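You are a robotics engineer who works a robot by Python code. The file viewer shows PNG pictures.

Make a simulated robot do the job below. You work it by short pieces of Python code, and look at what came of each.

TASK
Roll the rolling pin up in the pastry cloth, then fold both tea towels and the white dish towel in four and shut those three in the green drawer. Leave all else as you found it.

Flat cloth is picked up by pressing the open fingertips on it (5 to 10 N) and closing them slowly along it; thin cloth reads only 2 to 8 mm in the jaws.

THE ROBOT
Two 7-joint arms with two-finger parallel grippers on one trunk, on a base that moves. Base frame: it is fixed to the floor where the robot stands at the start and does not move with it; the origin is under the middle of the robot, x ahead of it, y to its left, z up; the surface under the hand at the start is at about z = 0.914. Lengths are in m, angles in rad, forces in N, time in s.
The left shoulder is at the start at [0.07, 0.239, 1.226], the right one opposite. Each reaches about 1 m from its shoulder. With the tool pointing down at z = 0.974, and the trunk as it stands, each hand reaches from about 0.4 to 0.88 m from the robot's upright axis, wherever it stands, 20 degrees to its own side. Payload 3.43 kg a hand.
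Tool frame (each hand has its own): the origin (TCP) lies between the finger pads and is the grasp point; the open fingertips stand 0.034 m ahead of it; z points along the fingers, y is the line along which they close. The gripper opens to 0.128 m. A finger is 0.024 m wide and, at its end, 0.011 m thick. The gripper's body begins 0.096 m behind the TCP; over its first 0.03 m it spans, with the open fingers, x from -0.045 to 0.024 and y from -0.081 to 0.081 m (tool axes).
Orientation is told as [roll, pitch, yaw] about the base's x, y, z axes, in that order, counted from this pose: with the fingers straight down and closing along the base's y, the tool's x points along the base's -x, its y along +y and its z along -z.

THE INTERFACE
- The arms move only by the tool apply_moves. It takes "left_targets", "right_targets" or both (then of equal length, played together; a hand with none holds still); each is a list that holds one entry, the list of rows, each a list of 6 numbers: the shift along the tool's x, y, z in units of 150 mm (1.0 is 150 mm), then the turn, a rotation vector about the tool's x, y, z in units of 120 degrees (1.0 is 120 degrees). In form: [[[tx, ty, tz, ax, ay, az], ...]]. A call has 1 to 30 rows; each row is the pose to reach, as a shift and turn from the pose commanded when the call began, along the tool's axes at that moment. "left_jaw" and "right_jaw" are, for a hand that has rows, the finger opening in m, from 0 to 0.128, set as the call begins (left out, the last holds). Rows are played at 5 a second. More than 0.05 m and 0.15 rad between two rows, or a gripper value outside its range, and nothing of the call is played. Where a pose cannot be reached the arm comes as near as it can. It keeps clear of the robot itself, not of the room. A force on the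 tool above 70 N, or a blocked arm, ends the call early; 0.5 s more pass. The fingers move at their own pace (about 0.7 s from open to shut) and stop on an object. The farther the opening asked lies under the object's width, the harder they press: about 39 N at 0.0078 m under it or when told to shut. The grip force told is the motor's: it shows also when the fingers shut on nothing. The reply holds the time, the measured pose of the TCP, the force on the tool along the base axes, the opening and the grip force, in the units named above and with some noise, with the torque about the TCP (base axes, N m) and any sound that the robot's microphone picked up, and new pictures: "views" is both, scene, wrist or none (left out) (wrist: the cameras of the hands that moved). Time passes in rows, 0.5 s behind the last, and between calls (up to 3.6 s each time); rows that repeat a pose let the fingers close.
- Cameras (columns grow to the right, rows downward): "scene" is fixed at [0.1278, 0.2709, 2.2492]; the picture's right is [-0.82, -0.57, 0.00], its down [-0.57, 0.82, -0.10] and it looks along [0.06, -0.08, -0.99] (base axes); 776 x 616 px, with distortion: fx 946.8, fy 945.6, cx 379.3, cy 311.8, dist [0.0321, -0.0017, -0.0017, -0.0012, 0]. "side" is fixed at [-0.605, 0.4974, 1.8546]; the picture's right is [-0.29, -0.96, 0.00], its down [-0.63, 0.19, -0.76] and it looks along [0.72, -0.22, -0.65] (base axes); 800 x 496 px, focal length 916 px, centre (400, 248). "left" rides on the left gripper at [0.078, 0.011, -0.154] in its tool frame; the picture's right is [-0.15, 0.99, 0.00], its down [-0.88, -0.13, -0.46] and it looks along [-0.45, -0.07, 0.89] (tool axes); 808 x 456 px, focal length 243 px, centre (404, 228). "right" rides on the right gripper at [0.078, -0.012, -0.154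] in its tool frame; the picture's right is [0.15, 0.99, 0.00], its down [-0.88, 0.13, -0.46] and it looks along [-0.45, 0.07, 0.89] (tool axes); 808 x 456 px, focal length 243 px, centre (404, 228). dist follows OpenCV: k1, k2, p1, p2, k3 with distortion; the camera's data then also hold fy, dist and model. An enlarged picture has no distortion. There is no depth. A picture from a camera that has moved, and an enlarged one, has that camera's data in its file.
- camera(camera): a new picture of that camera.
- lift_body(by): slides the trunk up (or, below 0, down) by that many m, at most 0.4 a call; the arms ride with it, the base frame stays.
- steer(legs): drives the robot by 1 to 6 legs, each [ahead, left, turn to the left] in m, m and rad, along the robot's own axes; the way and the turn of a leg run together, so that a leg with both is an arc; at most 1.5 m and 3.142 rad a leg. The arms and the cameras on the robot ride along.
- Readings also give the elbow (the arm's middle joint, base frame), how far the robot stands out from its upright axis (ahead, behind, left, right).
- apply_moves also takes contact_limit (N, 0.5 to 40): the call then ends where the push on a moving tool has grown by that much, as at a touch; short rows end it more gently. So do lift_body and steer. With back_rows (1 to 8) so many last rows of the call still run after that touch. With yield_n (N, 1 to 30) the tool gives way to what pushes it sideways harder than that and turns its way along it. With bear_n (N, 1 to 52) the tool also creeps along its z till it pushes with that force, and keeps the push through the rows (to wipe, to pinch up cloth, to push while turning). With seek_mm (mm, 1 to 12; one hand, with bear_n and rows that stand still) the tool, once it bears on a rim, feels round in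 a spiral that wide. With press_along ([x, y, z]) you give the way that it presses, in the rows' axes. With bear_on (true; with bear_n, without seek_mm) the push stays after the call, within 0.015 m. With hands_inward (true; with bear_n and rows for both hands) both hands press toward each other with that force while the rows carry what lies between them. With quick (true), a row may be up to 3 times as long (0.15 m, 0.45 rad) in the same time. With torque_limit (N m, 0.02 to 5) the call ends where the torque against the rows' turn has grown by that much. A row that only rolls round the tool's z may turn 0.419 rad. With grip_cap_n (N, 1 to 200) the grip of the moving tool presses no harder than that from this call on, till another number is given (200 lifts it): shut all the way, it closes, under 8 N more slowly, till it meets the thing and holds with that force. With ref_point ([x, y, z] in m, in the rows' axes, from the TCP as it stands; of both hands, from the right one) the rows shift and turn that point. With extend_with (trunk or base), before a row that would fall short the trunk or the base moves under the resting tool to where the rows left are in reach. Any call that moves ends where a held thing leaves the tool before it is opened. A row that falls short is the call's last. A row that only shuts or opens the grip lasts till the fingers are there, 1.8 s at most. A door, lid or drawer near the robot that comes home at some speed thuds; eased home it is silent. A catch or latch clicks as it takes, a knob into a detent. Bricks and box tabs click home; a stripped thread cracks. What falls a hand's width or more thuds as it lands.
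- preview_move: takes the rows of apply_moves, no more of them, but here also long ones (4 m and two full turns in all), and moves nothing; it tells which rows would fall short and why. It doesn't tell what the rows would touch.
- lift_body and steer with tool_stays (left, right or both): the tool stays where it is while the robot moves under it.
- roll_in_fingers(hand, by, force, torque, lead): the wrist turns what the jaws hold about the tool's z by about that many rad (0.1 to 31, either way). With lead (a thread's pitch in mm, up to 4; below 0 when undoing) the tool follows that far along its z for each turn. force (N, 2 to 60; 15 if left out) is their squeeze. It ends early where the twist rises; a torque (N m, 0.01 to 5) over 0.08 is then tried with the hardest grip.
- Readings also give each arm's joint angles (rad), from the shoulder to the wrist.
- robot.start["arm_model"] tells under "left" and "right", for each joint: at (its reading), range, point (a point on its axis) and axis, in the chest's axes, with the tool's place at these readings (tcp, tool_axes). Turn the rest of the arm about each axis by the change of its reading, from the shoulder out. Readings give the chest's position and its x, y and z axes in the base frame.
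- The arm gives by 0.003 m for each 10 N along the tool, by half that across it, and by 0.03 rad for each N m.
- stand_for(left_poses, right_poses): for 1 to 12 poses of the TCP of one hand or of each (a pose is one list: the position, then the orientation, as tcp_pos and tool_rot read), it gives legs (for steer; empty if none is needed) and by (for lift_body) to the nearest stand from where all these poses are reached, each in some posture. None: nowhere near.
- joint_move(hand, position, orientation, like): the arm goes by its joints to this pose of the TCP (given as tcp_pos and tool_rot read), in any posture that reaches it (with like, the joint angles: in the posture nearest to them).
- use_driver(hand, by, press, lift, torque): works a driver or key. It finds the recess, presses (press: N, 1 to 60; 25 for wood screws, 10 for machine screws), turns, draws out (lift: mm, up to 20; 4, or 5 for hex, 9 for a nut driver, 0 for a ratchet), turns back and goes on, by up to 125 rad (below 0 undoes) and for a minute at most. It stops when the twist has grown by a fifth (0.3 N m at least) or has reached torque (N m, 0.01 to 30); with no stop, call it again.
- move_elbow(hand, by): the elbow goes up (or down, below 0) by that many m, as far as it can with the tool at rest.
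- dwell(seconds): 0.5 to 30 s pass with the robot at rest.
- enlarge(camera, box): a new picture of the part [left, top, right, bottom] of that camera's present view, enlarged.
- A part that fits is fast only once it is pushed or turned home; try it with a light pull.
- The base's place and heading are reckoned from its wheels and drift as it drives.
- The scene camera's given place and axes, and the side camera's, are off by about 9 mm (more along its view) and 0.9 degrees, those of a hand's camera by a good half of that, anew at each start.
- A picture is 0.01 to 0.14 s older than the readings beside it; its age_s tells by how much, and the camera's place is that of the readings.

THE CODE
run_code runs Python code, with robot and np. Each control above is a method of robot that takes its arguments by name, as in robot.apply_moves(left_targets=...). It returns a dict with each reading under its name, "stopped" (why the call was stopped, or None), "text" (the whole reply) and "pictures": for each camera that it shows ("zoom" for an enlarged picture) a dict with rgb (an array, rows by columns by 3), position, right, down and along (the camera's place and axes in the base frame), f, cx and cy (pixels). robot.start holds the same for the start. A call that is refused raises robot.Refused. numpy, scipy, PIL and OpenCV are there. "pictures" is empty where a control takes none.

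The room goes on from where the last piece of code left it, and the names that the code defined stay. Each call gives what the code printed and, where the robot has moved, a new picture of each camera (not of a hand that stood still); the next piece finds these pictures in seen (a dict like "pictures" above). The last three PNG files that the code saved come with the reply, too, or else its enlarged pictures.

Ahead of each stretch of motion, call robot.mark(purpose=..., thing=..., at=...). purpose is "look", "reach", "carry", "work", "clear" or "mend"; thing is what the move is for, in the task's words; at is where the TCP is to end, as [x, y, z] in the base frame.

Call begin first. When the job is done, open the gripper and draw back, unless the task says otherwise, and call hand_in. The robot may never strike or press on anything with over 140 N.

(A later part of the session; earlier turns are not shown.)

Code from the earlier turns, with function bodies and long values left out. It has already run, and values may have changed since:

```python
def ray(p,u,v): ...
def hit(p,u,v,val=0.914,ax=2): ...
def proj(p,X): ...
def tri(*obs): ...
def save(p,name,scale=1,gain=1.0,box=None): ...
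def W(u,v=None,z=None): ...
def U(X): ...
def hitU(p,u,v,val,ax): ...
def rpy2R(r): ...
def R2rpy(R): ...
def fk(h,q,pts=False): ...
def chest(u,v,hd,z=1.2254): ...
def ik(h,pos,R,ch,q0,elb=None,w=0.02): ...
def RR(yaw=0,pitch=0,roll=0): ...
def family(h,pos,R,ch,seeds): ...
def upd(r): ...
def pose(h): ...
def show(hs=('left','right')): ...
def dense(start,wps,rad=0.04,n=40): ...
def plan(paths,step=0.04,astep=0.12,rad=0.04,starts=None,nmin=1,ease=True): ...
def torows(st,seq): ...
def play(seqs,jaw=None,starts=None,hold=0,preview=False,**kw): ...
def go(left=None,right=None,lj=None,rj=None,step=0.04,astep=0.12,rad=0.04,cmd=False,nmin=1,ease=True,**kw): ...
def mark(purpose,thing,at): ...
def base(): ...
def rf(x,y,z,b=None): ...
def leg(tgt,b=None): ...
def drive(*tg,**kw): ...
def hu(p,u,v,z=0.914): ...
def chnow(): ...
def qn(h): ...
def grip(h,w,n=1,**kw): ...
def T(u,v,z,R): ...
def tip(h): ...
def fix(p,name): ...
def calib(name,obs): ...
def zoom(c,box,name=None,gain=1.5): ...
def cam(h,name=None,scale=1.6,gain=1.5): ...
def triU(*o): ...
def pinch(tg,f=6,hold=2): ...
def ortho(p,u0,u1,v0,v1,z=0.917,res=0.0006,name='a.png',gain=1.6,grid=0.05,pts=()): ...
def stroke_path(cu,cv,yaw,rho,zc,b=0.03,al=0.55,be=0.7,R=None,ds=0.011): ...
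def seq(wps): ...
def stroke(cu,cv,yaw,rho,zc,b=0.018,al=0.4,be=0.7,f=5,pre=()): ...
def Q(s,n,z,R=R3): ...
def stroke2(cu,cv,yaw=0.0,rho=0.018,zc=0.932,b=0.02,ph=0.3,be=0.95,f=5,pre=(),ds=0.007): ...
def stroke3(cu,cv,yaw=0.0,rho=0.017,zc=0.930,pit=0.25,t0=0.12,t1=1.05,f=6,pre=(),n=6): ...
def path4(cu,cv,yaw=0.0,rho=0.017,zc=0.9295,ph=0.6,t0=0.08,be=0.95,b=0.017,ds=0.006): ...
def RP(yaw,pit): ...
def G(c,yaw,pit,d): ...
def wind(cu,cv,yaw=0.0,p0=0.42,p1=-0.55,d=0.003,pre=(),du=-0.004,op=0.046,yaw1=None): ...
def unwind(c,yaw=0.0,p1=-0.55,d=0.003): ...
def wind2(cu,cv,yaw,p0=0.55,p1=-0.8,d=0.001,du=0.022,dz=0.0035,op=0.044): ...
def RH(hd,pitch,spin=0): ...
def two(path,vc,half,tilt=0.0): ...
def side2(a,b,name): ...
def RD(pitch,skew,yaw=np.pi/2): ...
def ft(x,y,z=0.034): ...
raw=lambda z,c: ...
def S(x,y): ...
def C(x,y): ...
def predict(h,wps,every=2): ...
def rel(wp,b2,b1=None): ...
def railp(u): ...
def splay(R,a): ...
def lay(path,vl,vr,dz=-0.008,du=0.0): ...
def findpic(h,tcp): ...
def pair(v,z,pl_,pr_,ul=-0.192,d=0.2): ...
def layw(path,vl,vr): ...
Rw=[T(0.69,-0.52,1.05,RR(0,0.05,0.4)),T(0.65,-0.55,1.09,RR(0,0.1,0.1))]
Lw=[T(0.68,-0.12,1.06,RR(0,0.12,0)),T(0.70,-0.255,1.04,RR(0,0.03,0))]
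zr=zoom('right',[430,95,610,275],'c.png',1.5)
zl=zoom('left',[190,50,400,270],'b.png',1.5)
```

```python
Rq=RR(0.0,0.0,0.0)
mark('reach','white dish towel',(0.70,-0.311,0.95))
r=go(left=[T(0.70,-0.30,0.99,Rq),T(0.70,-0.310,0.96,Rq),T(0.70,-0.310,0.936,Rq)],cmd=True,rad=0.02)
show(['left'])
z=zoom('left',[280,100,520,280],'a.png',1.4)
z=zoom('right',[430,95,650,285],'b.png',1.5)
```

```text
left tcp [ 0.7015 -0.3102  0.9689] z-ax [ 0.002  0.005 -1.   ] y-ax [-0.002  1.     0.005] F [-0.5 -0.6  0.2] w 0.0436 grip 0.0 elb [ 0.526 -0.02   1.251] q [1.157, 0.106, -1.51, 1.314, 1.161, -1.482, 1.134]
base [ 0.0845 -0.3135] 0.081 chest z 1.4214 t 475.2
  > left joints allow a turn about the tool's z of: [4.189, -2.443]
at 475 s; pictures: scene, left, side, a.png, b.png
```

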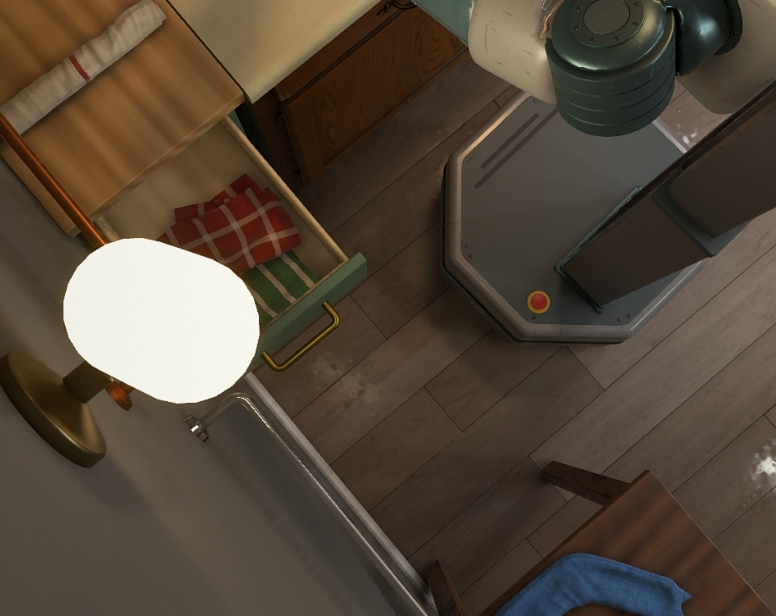

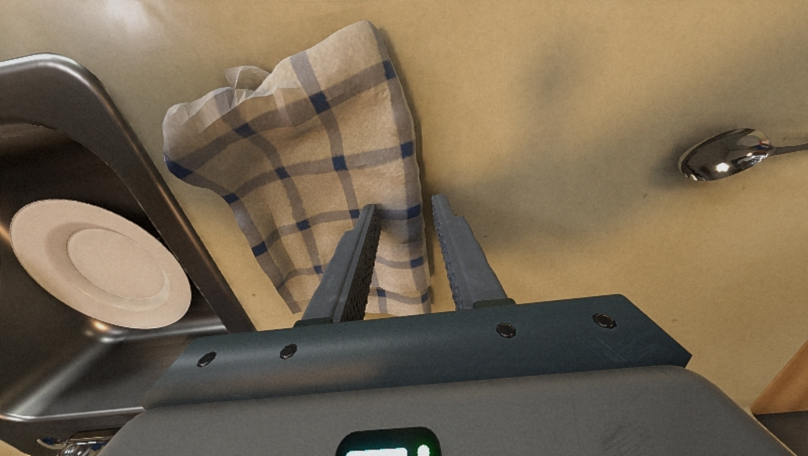

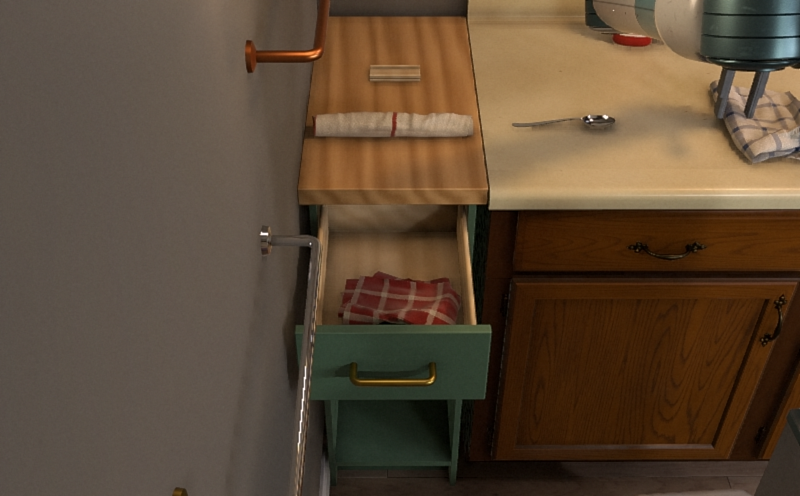

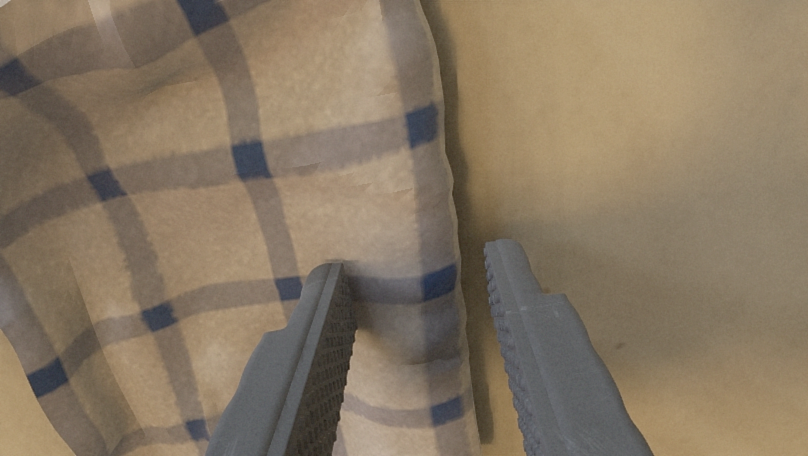

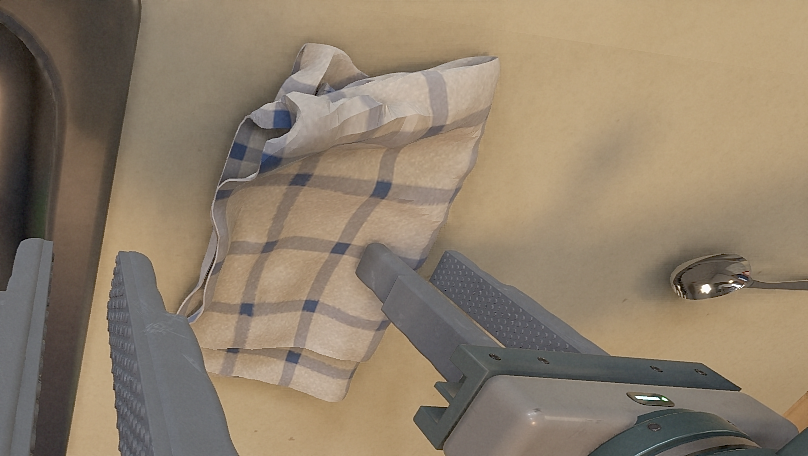

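```python
r=go(left=[T(0.70,-0.313,0.924,Rq)],cmd=True)
r=pinch({'left':T(0.70,-0.313,0.918,Rq)},f=5)
z=zoom('left',[160,10,520,320],'a.png',1.4)
z=zoom('right',[430,95,650,285],'b.png',1.5)
```

```text
left tcp [ 0.7009 -0.3131  0.9511] z-ax [ 0.005  0.002 -1.   ] y-ax [-0.002  1.     0.002] F [-1.1  1.1  8.2] w 0.0436 grip 0.1 elb [ 0.523 -0.026  1.241] q [1.131, 0.093, -1.517, 1.276, 1.14, -1.454, 1.117]
base [ 0.0845 -0.3135] 0.081 chest z 1.4216 t 477.0
  > left joints allow a turn about the tool's z of: [4.189, -2.443]
left tcp [ 0.7012 -0.3136  0.952 ] z-ax [ 0.002  0.    -1.   ] y-ax [-0.001  1.    -0.   ] F [-1.6 -0.7  5. ] w 0.0052 grip 34.2 elb [ 0.523 -0.026  1.241] q [1.133, 0.093, -1.513, 1.278, 1.141, -1.457, 1.115]
base [ 0.0845 -0.3135] 0.081 chest z 1.4214 t 479.1
  > left joints allow a turn about the tool's z of: [4.189, -2.443]
at 479 s; pictures: scene, left, side, a.png, b.png
```

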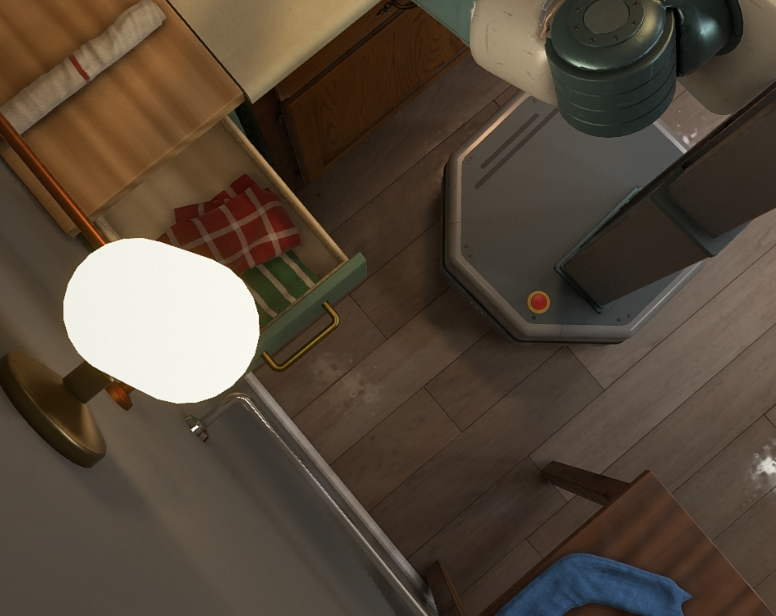

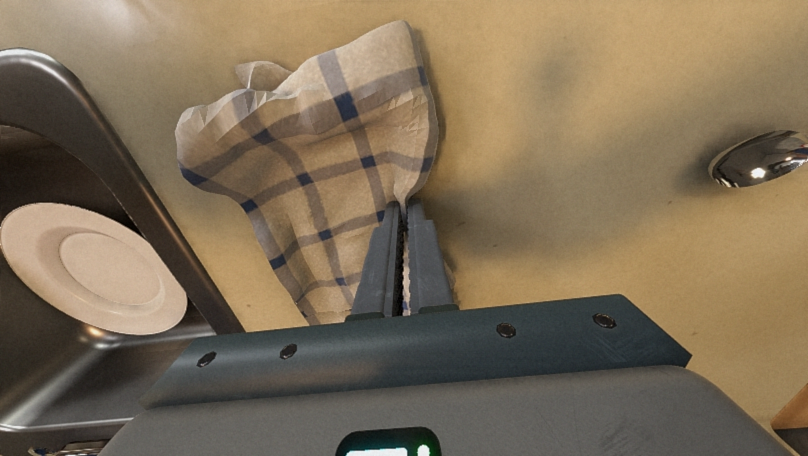

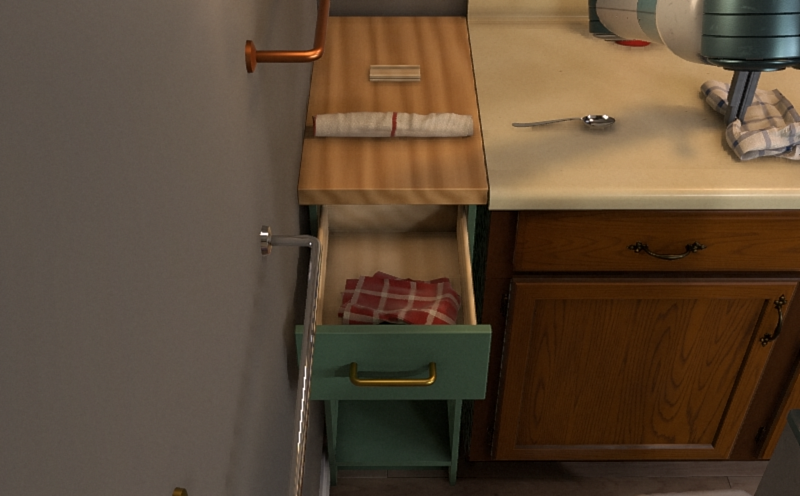

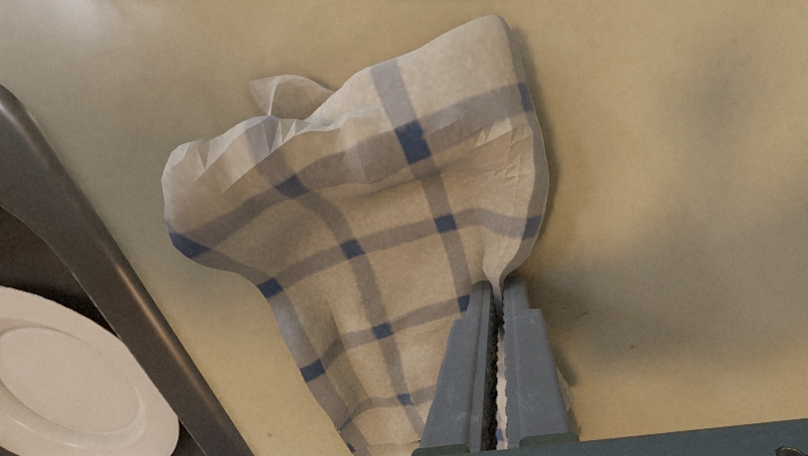

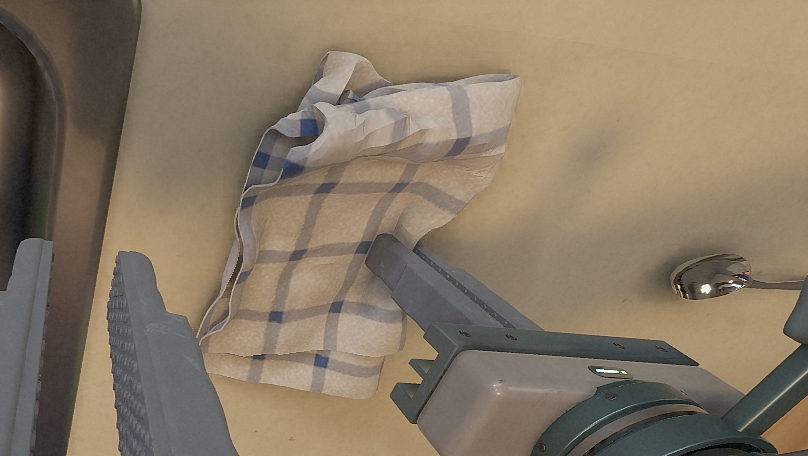

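```python
Lw=[T(0.70,-0.32,0.97,Rq),T(0.70,-0.325,1.07,Rq),T(0.695,-0.27,1.13,RR(-0.35,0,0)),T(0.68,-0.19,1.14,RR(-0.8,0,0))]
print(go(left=Lw,preview=True))
predict('left',Lw,4)
z=zoom('scene',[130,140,350,330],'a.png',1.5)
z2=zoom('side',[310,230,490,340],'b.png',1.5)
ortho(z,0.2,0.55,0.17,0.47,0.77,0.0004,'c.png',1.5)
```

```text
every row is in reach
0 tip [ 0.7  -0.32  0.93] elb [ 0.53 -0.03  1.25] wr [ 0.7  -0.32  1.2 ] [ 1.15  0.09 -1.5   1.28  1.16 -1.47  1.11] 0.0 0.0
4 tip [ 0.7  -0.32  1.05] elb [ 0.55 -0.02  1.31] wr [ 0.7  -0.32  1.32] [ 1.29  0.11 -1.42  1.41  1.27 -1.64  1.19] 0.0 0.0
8 tip [ 0.69 -0.26  1.13] elb [0.55 0.04 1.35] wr [ 0.69 -0.26  1.4 ] [ 1.39  0.25 -1.37  1.57  1.4  -1.72  0.82] 0.0 0.0
12 tip [ 0.68 -0.19  1.14] elb [0.52 0.11 1.36] wr [ 0.68 -0.19  1.41] [ 1.41  0.41 -1.37  1.7   1.44 -1.72  0.38] 0.0 0.0
at 479 s; pictures: scene, side, a.png, b.png, c.png
```

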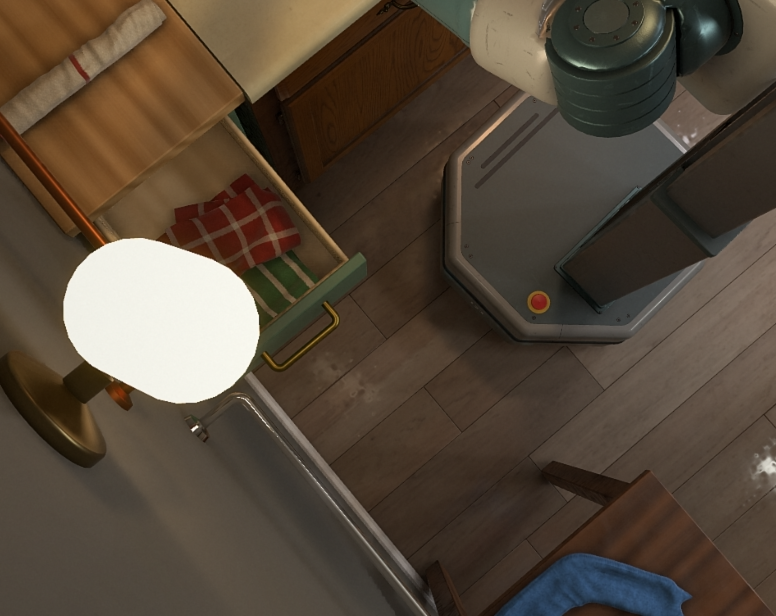

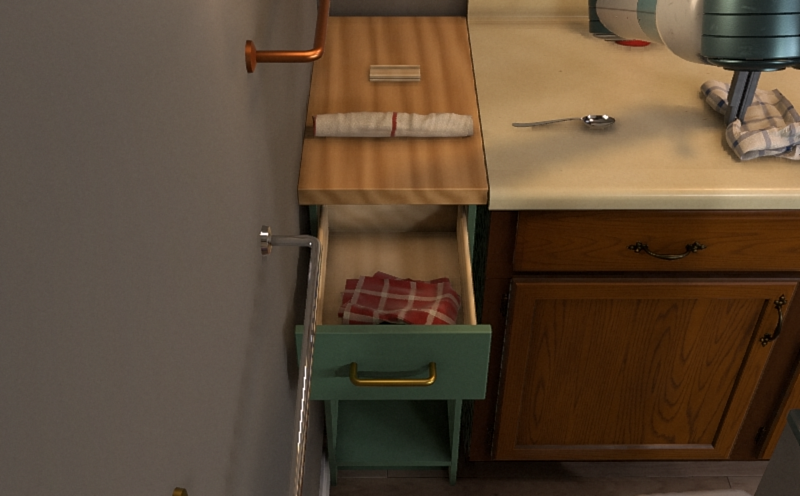

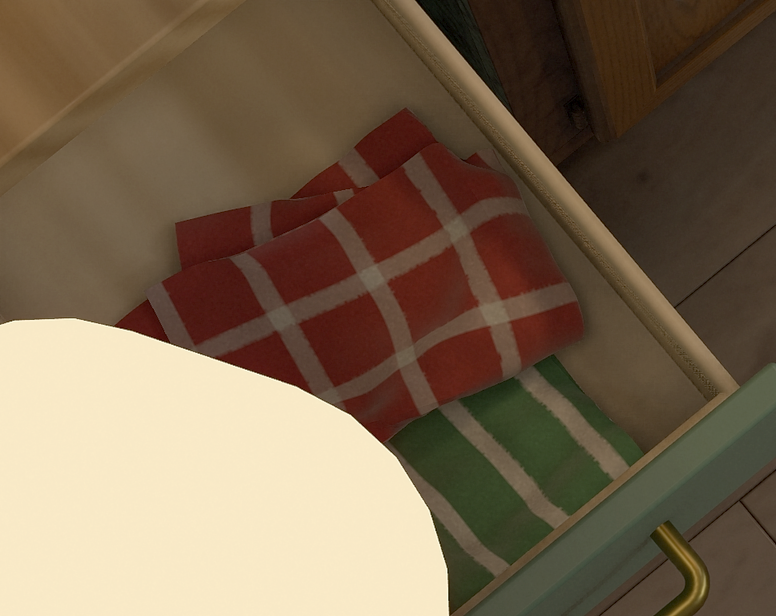

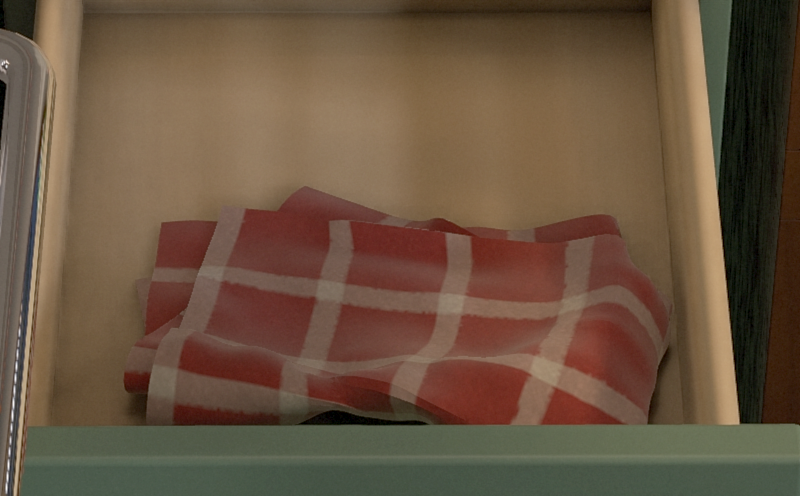

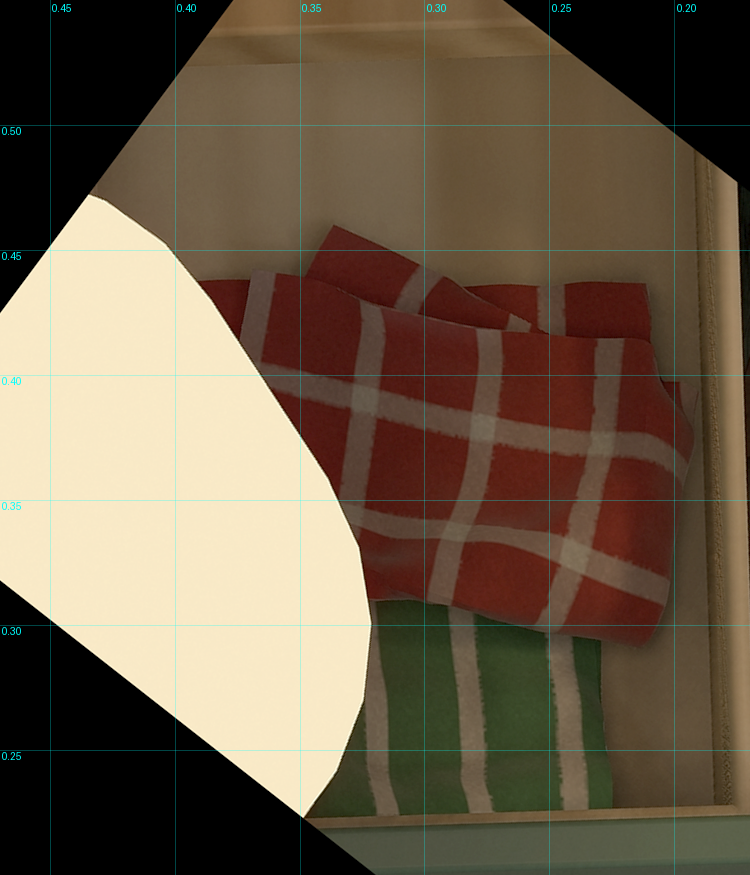

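```python
b2=(0.085,-0.29,1.15)
Rt=RR(0,0.2,0.12)
Rw=[T(0.45,0.25,1.05,RR(0.4,0.15,0.1)),T(0.45,0.32,0.9,Rt),T(0.452,0.325,0.75,Rt),T(0.45,0.37,0.75,Rt)]
print(go(right=[rel(w,b2) for w in Rw],preview=True))
predict('right',[rel(w,b2) for w in Rw],5)
Lc=rel(T(0.13,0.22,1.11,RR(0.35,0,0)),b2);print(Lc[0],U(Lc[1][:,1]))
Lw=[T(0.70,-0.32,0.97,Rq),T(0.69,-0.32,1.07,Rq),Lc]
L2=[rel(w,b2) for w in [T(0.36,0.37,1.05,RR(0,0,0.3)),T(0.36,0.385,0.92,RR(0,0,0.35)),T(0.36,0.265,0.80,RR(0,0,0.35))]]
print(go(left=Lw+L2,preview=True))
predict('left',Lw+L2,4)
```

```text
right hand would fall short: row 5, 6, 7, 8, 9, 10, 11, 12, 13, 14, 15, 16 (row 5: the arm would meet the other arm; short by 0.013 m and 0.035 rad; the last pose is in reach with the trunk moved by -0.35 m; with extend_with the robot looks for a place from which the rows are in reach)
0 tip [ 0.66 -0.54  1.08] elb [ 0.47 -0.86  1.39] wr [ 0.63 -0.56  1.35] [ 1.45  0.97 -1.61  2.06 -1.77  1.35 -1.9 ] 0.0 0.0
5 tip [ 0.72 -0.41  1.06] elb [ 0.56 -0.72  1.36] wr [ 0.67 -0.4   1.32] [ 1.42  0.58 -1.62  1.82 -1.89  1.48 -1.27] 0.0 0.0
10 tip [ 0.77 -0.35  0.96] elb [ 0.58 -0.62  1.3 ] wr [ 0.72 -0.32  1.22] [ 1.27  0.33 -1.65  1.43 -2.05  1.4  -0.95] 0.0 0.0
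15 tip [ 0.8  -0.34  0.82] elb [ 0.55 -0.55  1.22] wr [ 0.74 -0.31  1.08] [ 1.09  0.16 -1.68  0.99 -2.14  1.17 -0.96] 0.0 0.0
19 tip [ 0.84 -0.32  0.75] elb [ 0.51 -0.4   1.19] wr [ 0.77 -0.29  1.02] [ 0.99 -0.2  -1.61  0.17 -2.02  0.91 -1.4 ] 0.009 0.018
[ 0.5532 -0.1074  1.144 ] [0.6583 0.7528 0.    ]
every row is in reach
0 tip [ 0.7  -0.32  0.93] elb [ 0.53 -0.03  1.25] wr [ 0.7  -0.32  1.2 ] [ 1.15  0.09 -1.5   1.28  1.16 -1.47  1.11] 0.0 0.0
4 tip [ 0.69 -0.32  1.05] elb [ 0.55 -0.01  1.3 ] wr [ 0.69 -0.32  1.32] [ 1.28  0.13 -1.42  1.46  1.27 -1.64  1.22] 0.0 0.0
8 tip [ 0.63 -0.23  1.09] elb [0.52 0.09 1.32] wr [ 0.63 -0.23  1.36] [ 1.31  0.36 -1.4   1.82  1.35 -1.69  1.04] 0.0 0.0
12 tip [ 0.57 -0.13  1.1 ] elb [0.47 0.19 1.34] wr [ 0.57 -0.13  1.37] [ 1.32  0.63 -1.39  2.11  1.41 -1.7   0.74] 0.0 0.0
16 tip [ 0.65 -0.16  1.09] elb [0.5  0.14 1.34] wr [ 0.62 -0.18  1.35] [ 1.35  0.5  -1.46  1.9   1.27 -1.67  0.44] 0.0 0.0
20 tip [ 0.75 -0.21  1.06] elb [0.54 0.05 1.34] wr [ 0.69 -0.25  1.32] [ 1.37  0.28 -1.54  1.55  1.14 -1.58  0.19] 0.0 0.0
24 tip [ 0.8  -0.23  0.97] elb [ 0.54 -0.    1.3 ] wr [ 0.73 -0.27  1.23] [ 1.28  0.16 -1.63  1.28  0.99 -1.4   0.06] 0.0 0.0
28 tip [ 0.77 -0.25  0.87] elb [ 0.52 -0.02  1.24] wr [ 0.69 -0.3   1.13] [ 1.14  0.11 -1.71  1.23  0.85 -1.3   0.16] 0.0 0.0
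32 tip [ 0.7  -0.29  0.8 ] elb [ 0.5  -0.05  1.19] wr [ 0.62 -0.33  1.05] [ 1.01  0.05 -1.77  1.23  0.73 -1.28  0.3 ] 0.0 0.0
at 479 s; pictures: scene, side
```

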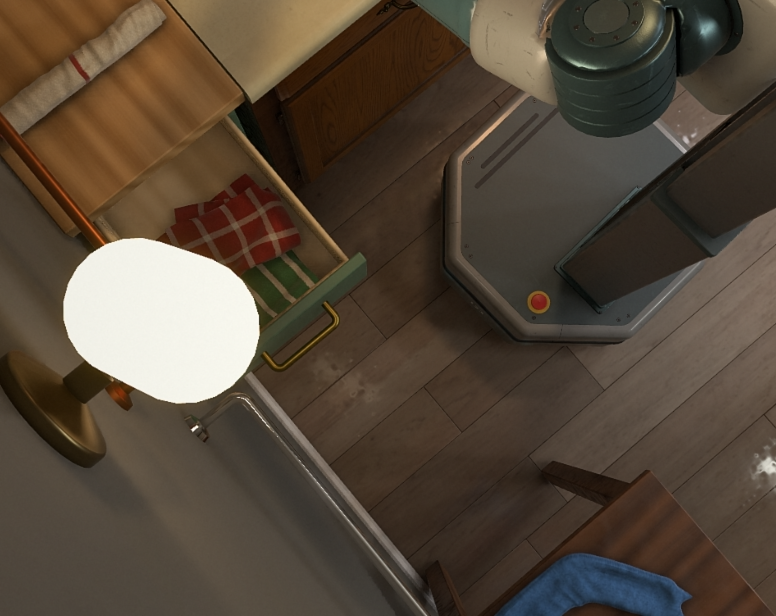

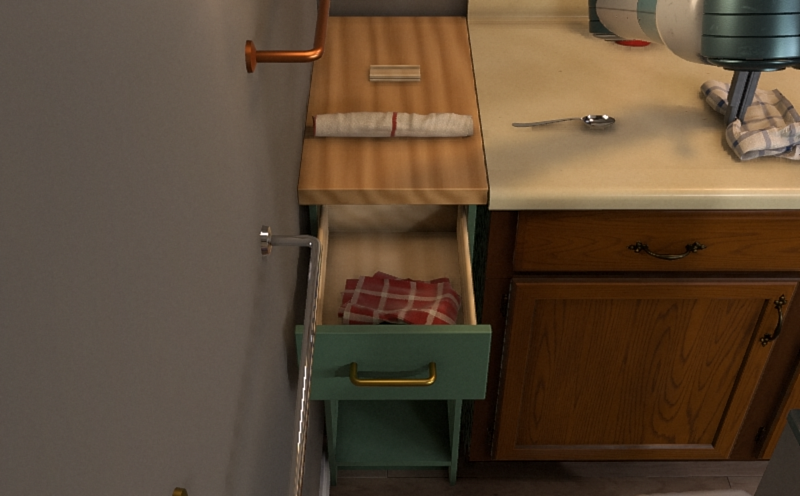

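```python
b2=(0.075,-0.245,1.15)
Lc=rel(T(0.125,0.265,1.11,RR(0.35,0,0)),b2)
Lw=[T(0.70,-0.325,0.97,Rq),T(0.69,-0.335,1.07,Rq),Lc]
mark('carry','white dish towel',(0.36,0.27,0.83))
r=go(left=Lw,step=0.03)
show(['left'])
z=zoom('side',[500,0,760,160],'a.png',1.3)
z=zoom('left',[230,20,590,320],'b.png',1.4)
z=zoom('right',[560,40,808,260],'c.png',1.5)
```

```text
left tcp [ 0.5565 -0.1111  1.1422] z-ax [-0.002  0.002 -1.   ] y-ax [0.658 0.753 0.   ] F [-0.6 -0.2 -0.8] w 0.0052 grip 33.3 elb [0.454 0.21  1.34 ] q [1.314, 0.691, -1.375, 2.175, 1.422, -1.707, 0.654]
base [ 0.0846 -0.3136] 0.081 chest z 1.4224 t 482.7
  > left joints allow a turn about the tool's z of: [3.665, -2.443]
at 483 s; pictures: scene, left, side, a.png, b.png, c.png
```

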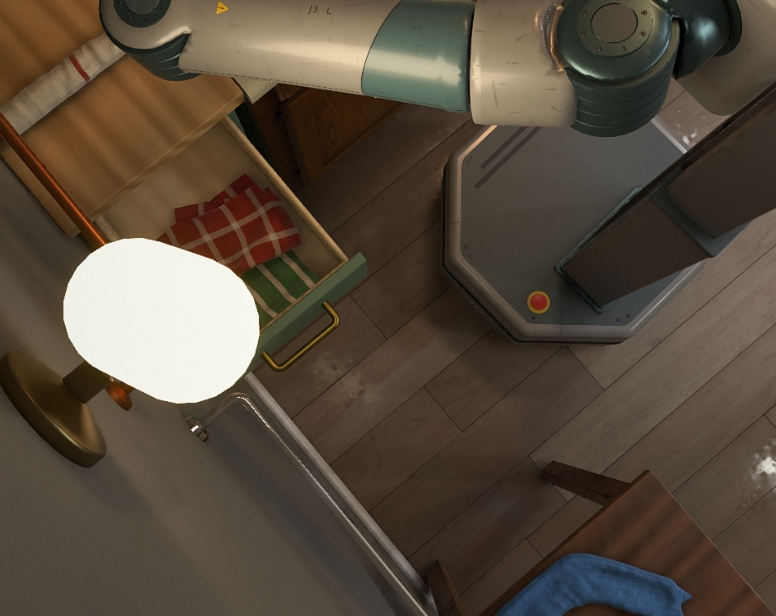

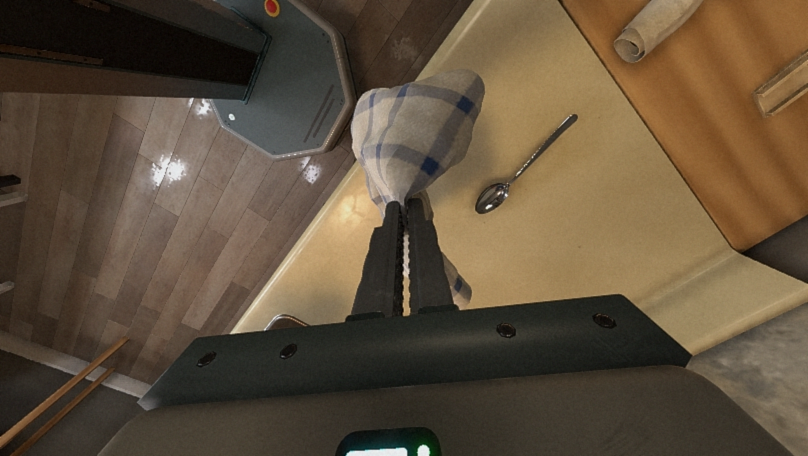

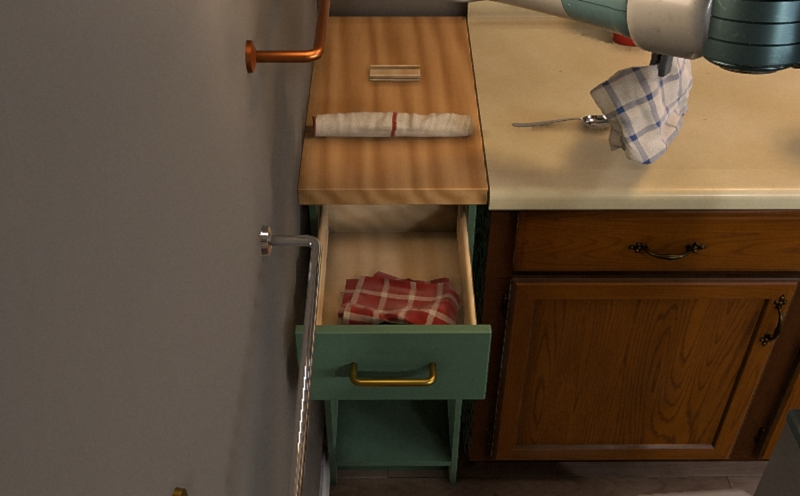

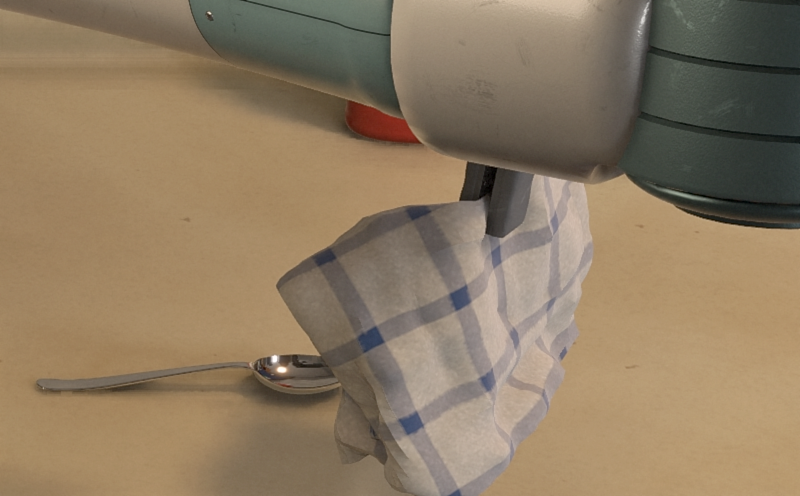

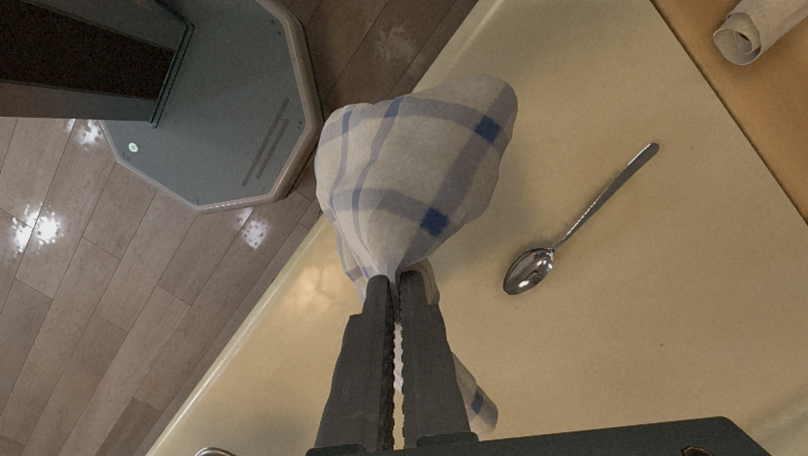

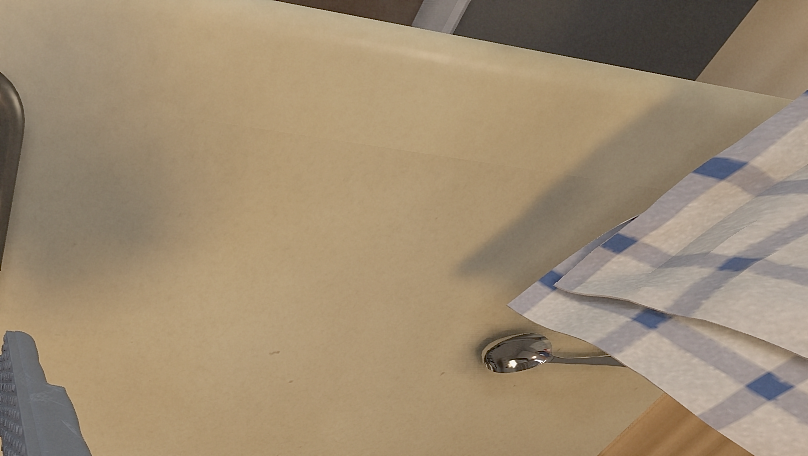

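```python
r=drive((0.08,-0.35,0.72),(0.075,-0.245,1.15))
print(r['stopped']);show()
pr=cam('right');pl=cam('left')
ortho(pr,0.1,0.85,-0.15,0.55,0.914,0.001,'a.png',1.4)
ortho(pl,0.0,0.75,-0.15,0.55,0.86,0.001,'b.png',1.4)
```

```text
None
left tcp [0.1094 0.2702 1.1424] z-ax [-0.004  0.001 -1.   ] y-ax [-0.371  0.928  0.002] F [-0.2 -0.9 -0.3] w 0.0048 grip 33.7 elb [-0.223  0.325  1.34 ] q [1.314, 0.691, -1.377, 2.175, 1.421, -1.707, 0.653]
right tcp [0.5444 0.1498 1.1204] z-ax [-0.041  0.14  -0.989] y-ax [-0.887  0.45   0.1  ] F [ 0.6 -0.3 -0.2] w 0.02 grip 0.1 elb [ 0.737 -0.168  1.391] q [1.45, 1.023, -1.609, 2.086, -1.758, 1.342, -1.976]
base [ 0.0721 -0.2411] 1.183 chest z 1.4224 t 487.5
at 488 s; pictures: scene, right, left, side, a.png, b.png
```

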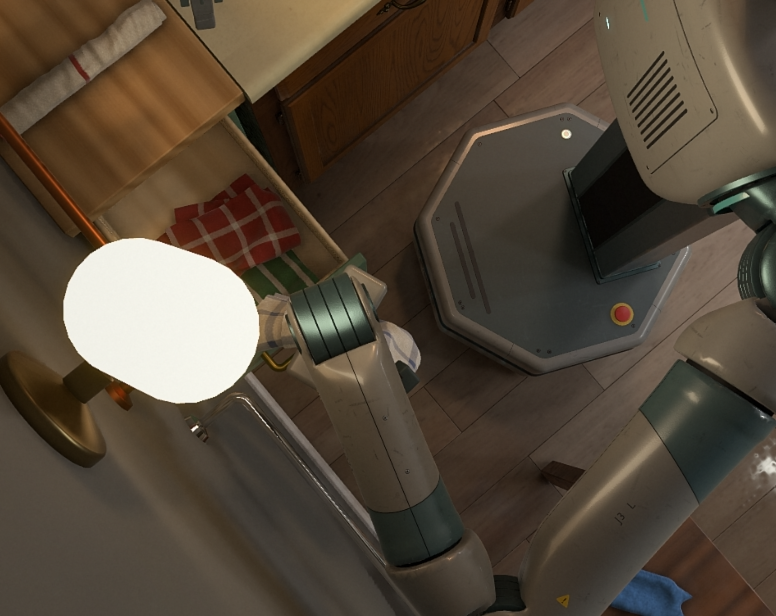

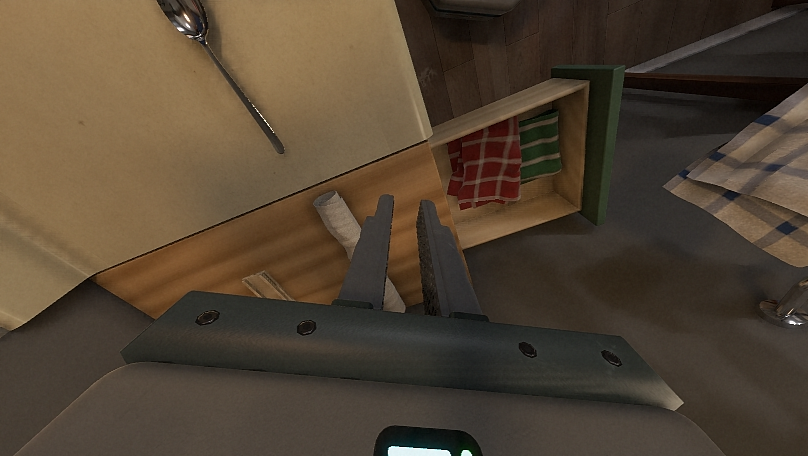

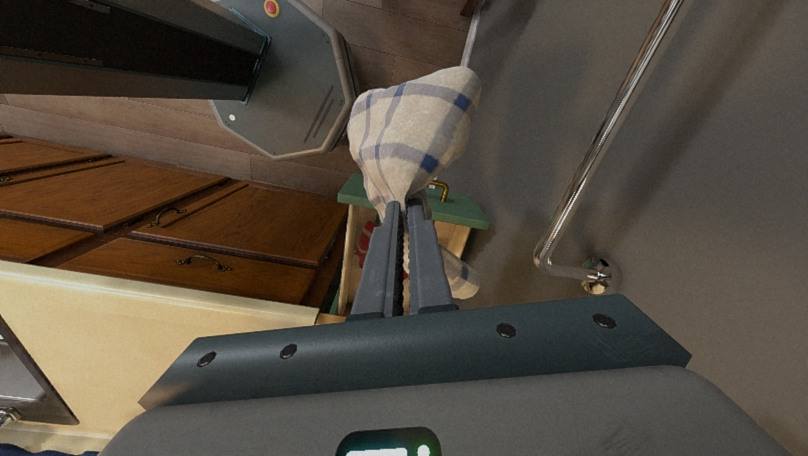

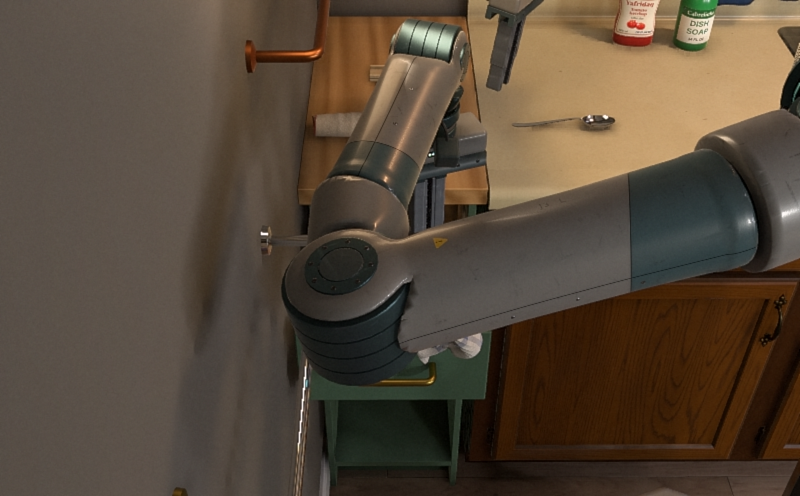

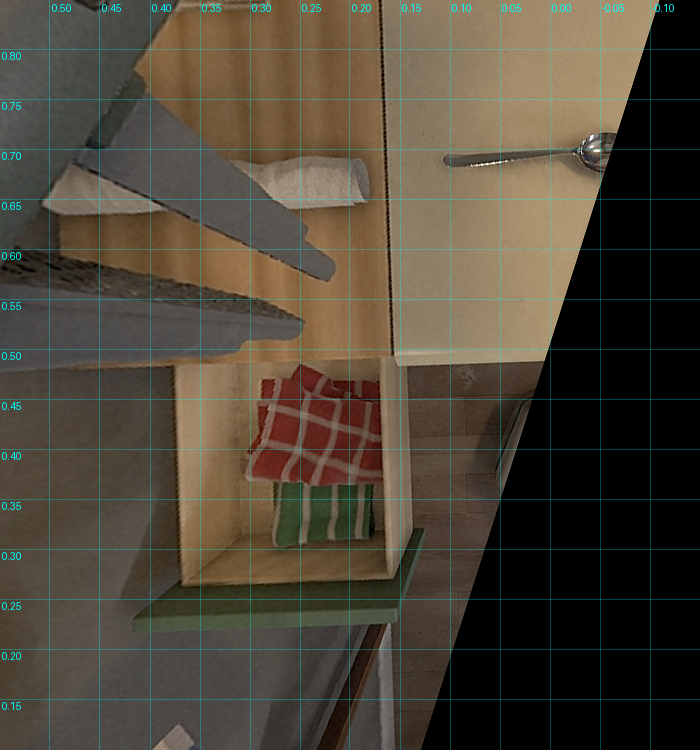

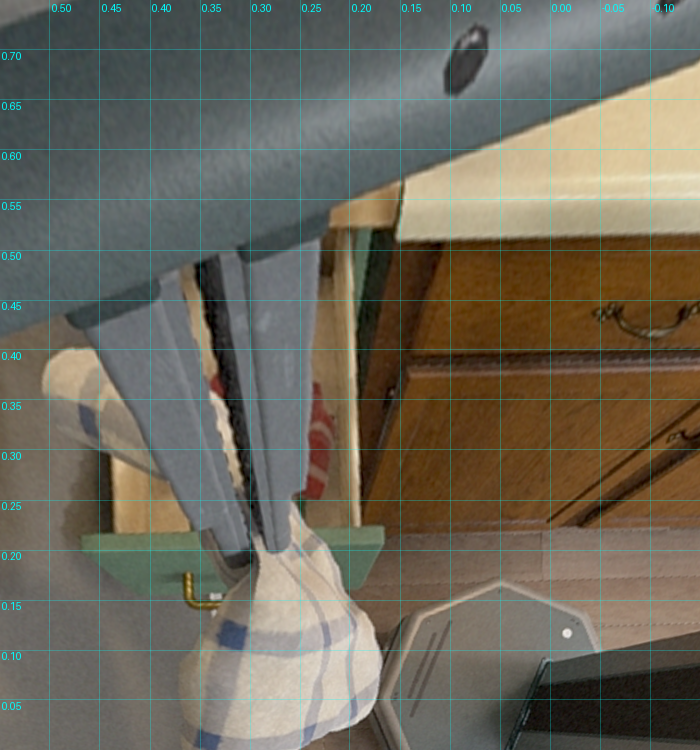

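```python
zr=zoom('right',[420,50,640,260],'c.png',1.6)
ortho(zr,0.17,0.55,0.13,0.5,0.853,0.0005,'a.png',1.6)
ortho(zr,0.17,0.55,0.13,0.5,0.755,0.0005,'b.png',1.6)
```

```text
at 488 s; pictures: c.png, a.png, b.png
```

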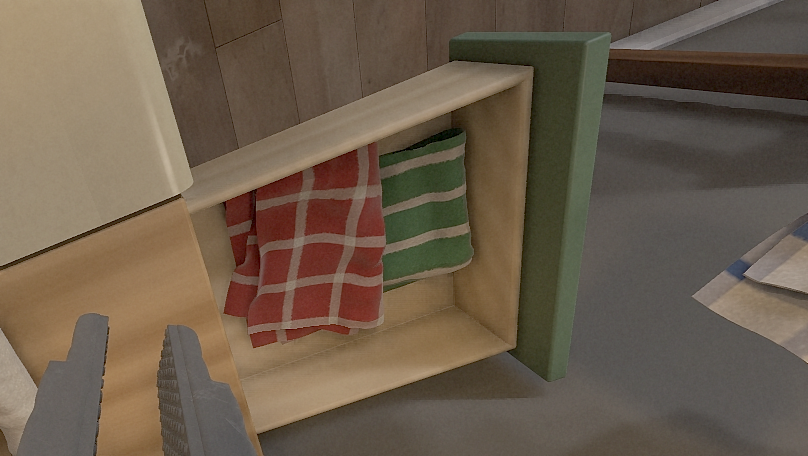

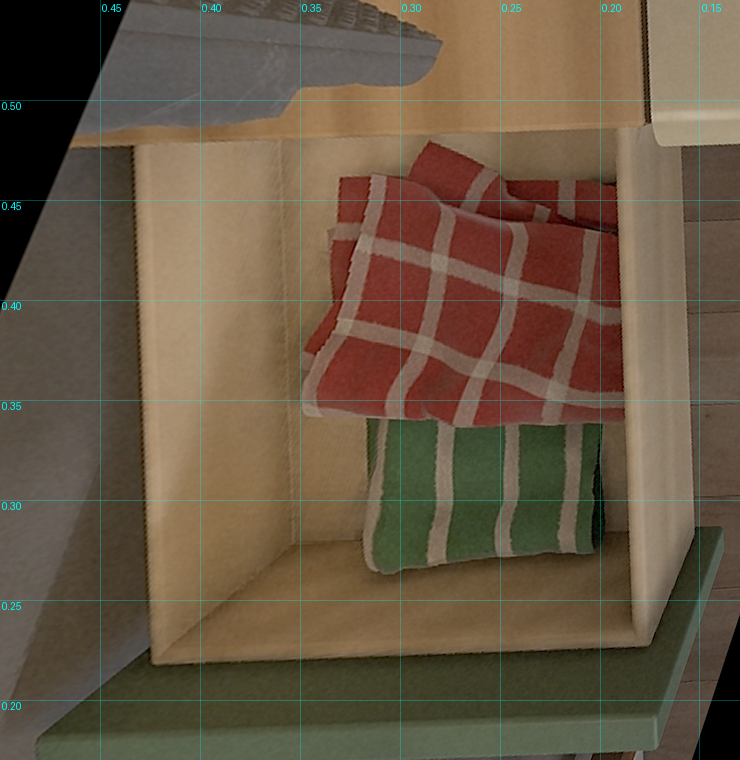

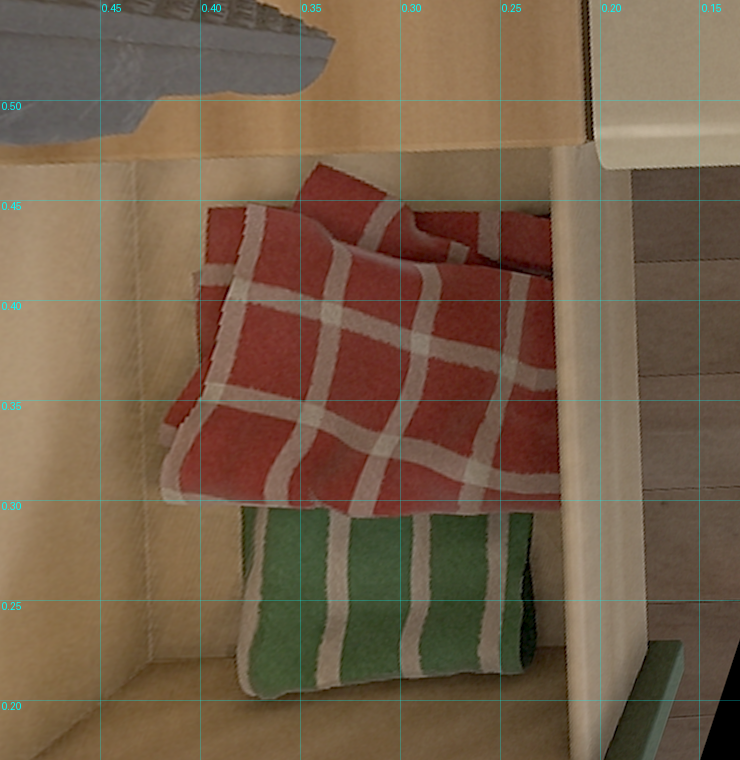

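```python
Rt=RR(0.03,0.3,0.1)
Rw=[T(0.475,0.25,1.05,RR(0.5,0.2,0.1)),T(0.44,0.322,0.94,Rt),T(0.452,0.328,0.83,Rt),T(0.457,0.329,0.785,Rt)]
pv=go(right=Rw+[T(0.459,0.33,0.748,Rt),T(0.457,0.375,0.748,Rt)],preview=True);print(pv)
predict('right',Rw+[T(0.459,0.33,0.748,Rt),T(0.457,0.375,0.748,Rt)],4)
if pv.startswith('every'):
    mark('reach','red tea towel',(0.449,0.327,0.78))
    r=go(right=Rw,rj=0.0,step=0.035)
    print(r['stopped']);show(['right'])
    zr=zoom('right',[290,120,530,300],'a.png',1.6)
    ortho(zr,0.35,0.52,0.22,0.44,0.752,0.0003,'b.png',1.6,0.01)
```

```text
every row is in reach
0 tip [0.54 0.16 1.08] elb [ 0.73 -0.15  1.39] wr [0.54 0.13 1.35] [ 1.44  0.98 -1.61  2.07 -1.79  1.36 -1.89] 0.0 0.0
4 tip [0.49 0.23 1.06] elb [ 0.68 -0.04  1.36] wr [0.44 0.2  1.32] [ 1.41  0.68 -1.64  1.93 -1.94  1.51 -1.28] 0.0 0.0
8 tip [0.45 0.3  0.98] elb [0.61 0.03 1.31] wr [0.38 0.27 1.24] [ 1.29  0.44 -1.66  1.65 -2.1   1.53 -0.86] 0.0 0.0
12 tip [0.45 0.33 0.87] elb [0.56 0.05 1.25] wr [0.37 0.3  1.13] [ 1.14  0.31 -1.7   1.35 -2.22  1.39 -0.77] 0.0 0.0
16 tip [0.46 0.33 0.75] elb [0.5  0.05 1.19] wr [0.38 0.31 1.01] [ 1.    0.18 -1.73  0.97 -2.27  1.15 -0.89] 0.0 0.0
18 tip [0.46 0.37 0.75] elb [0.44 0.07 1.18] wr [0.38 0.35 1.  ] [ 0.99  0.04 -1.7   0.65 -2.21  1.07 -1.07] 0.0 0.0
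None
right tcp [0.4465 0.3262 0.818 ] z-ax [ 0.298  0.094 -0.95 ] y-ax [-0.029  0.996  0.09 ] F [ 0.4  0.1 -0.4] w 0.0 grip 29.5 elb [0.525 0.041 1.204] q [1.04, 0.246, -1.726, 1.133, -2.278, 1.234, -0.831]
base [ 0.0721 -0.2411] 1.183 chest z 1.4224 t 492.3
  > right joints allow a turn about the tool's z of: [4.189, -2.269]
at 492 s; pictures: scene, right, side, a.png, b.png
```

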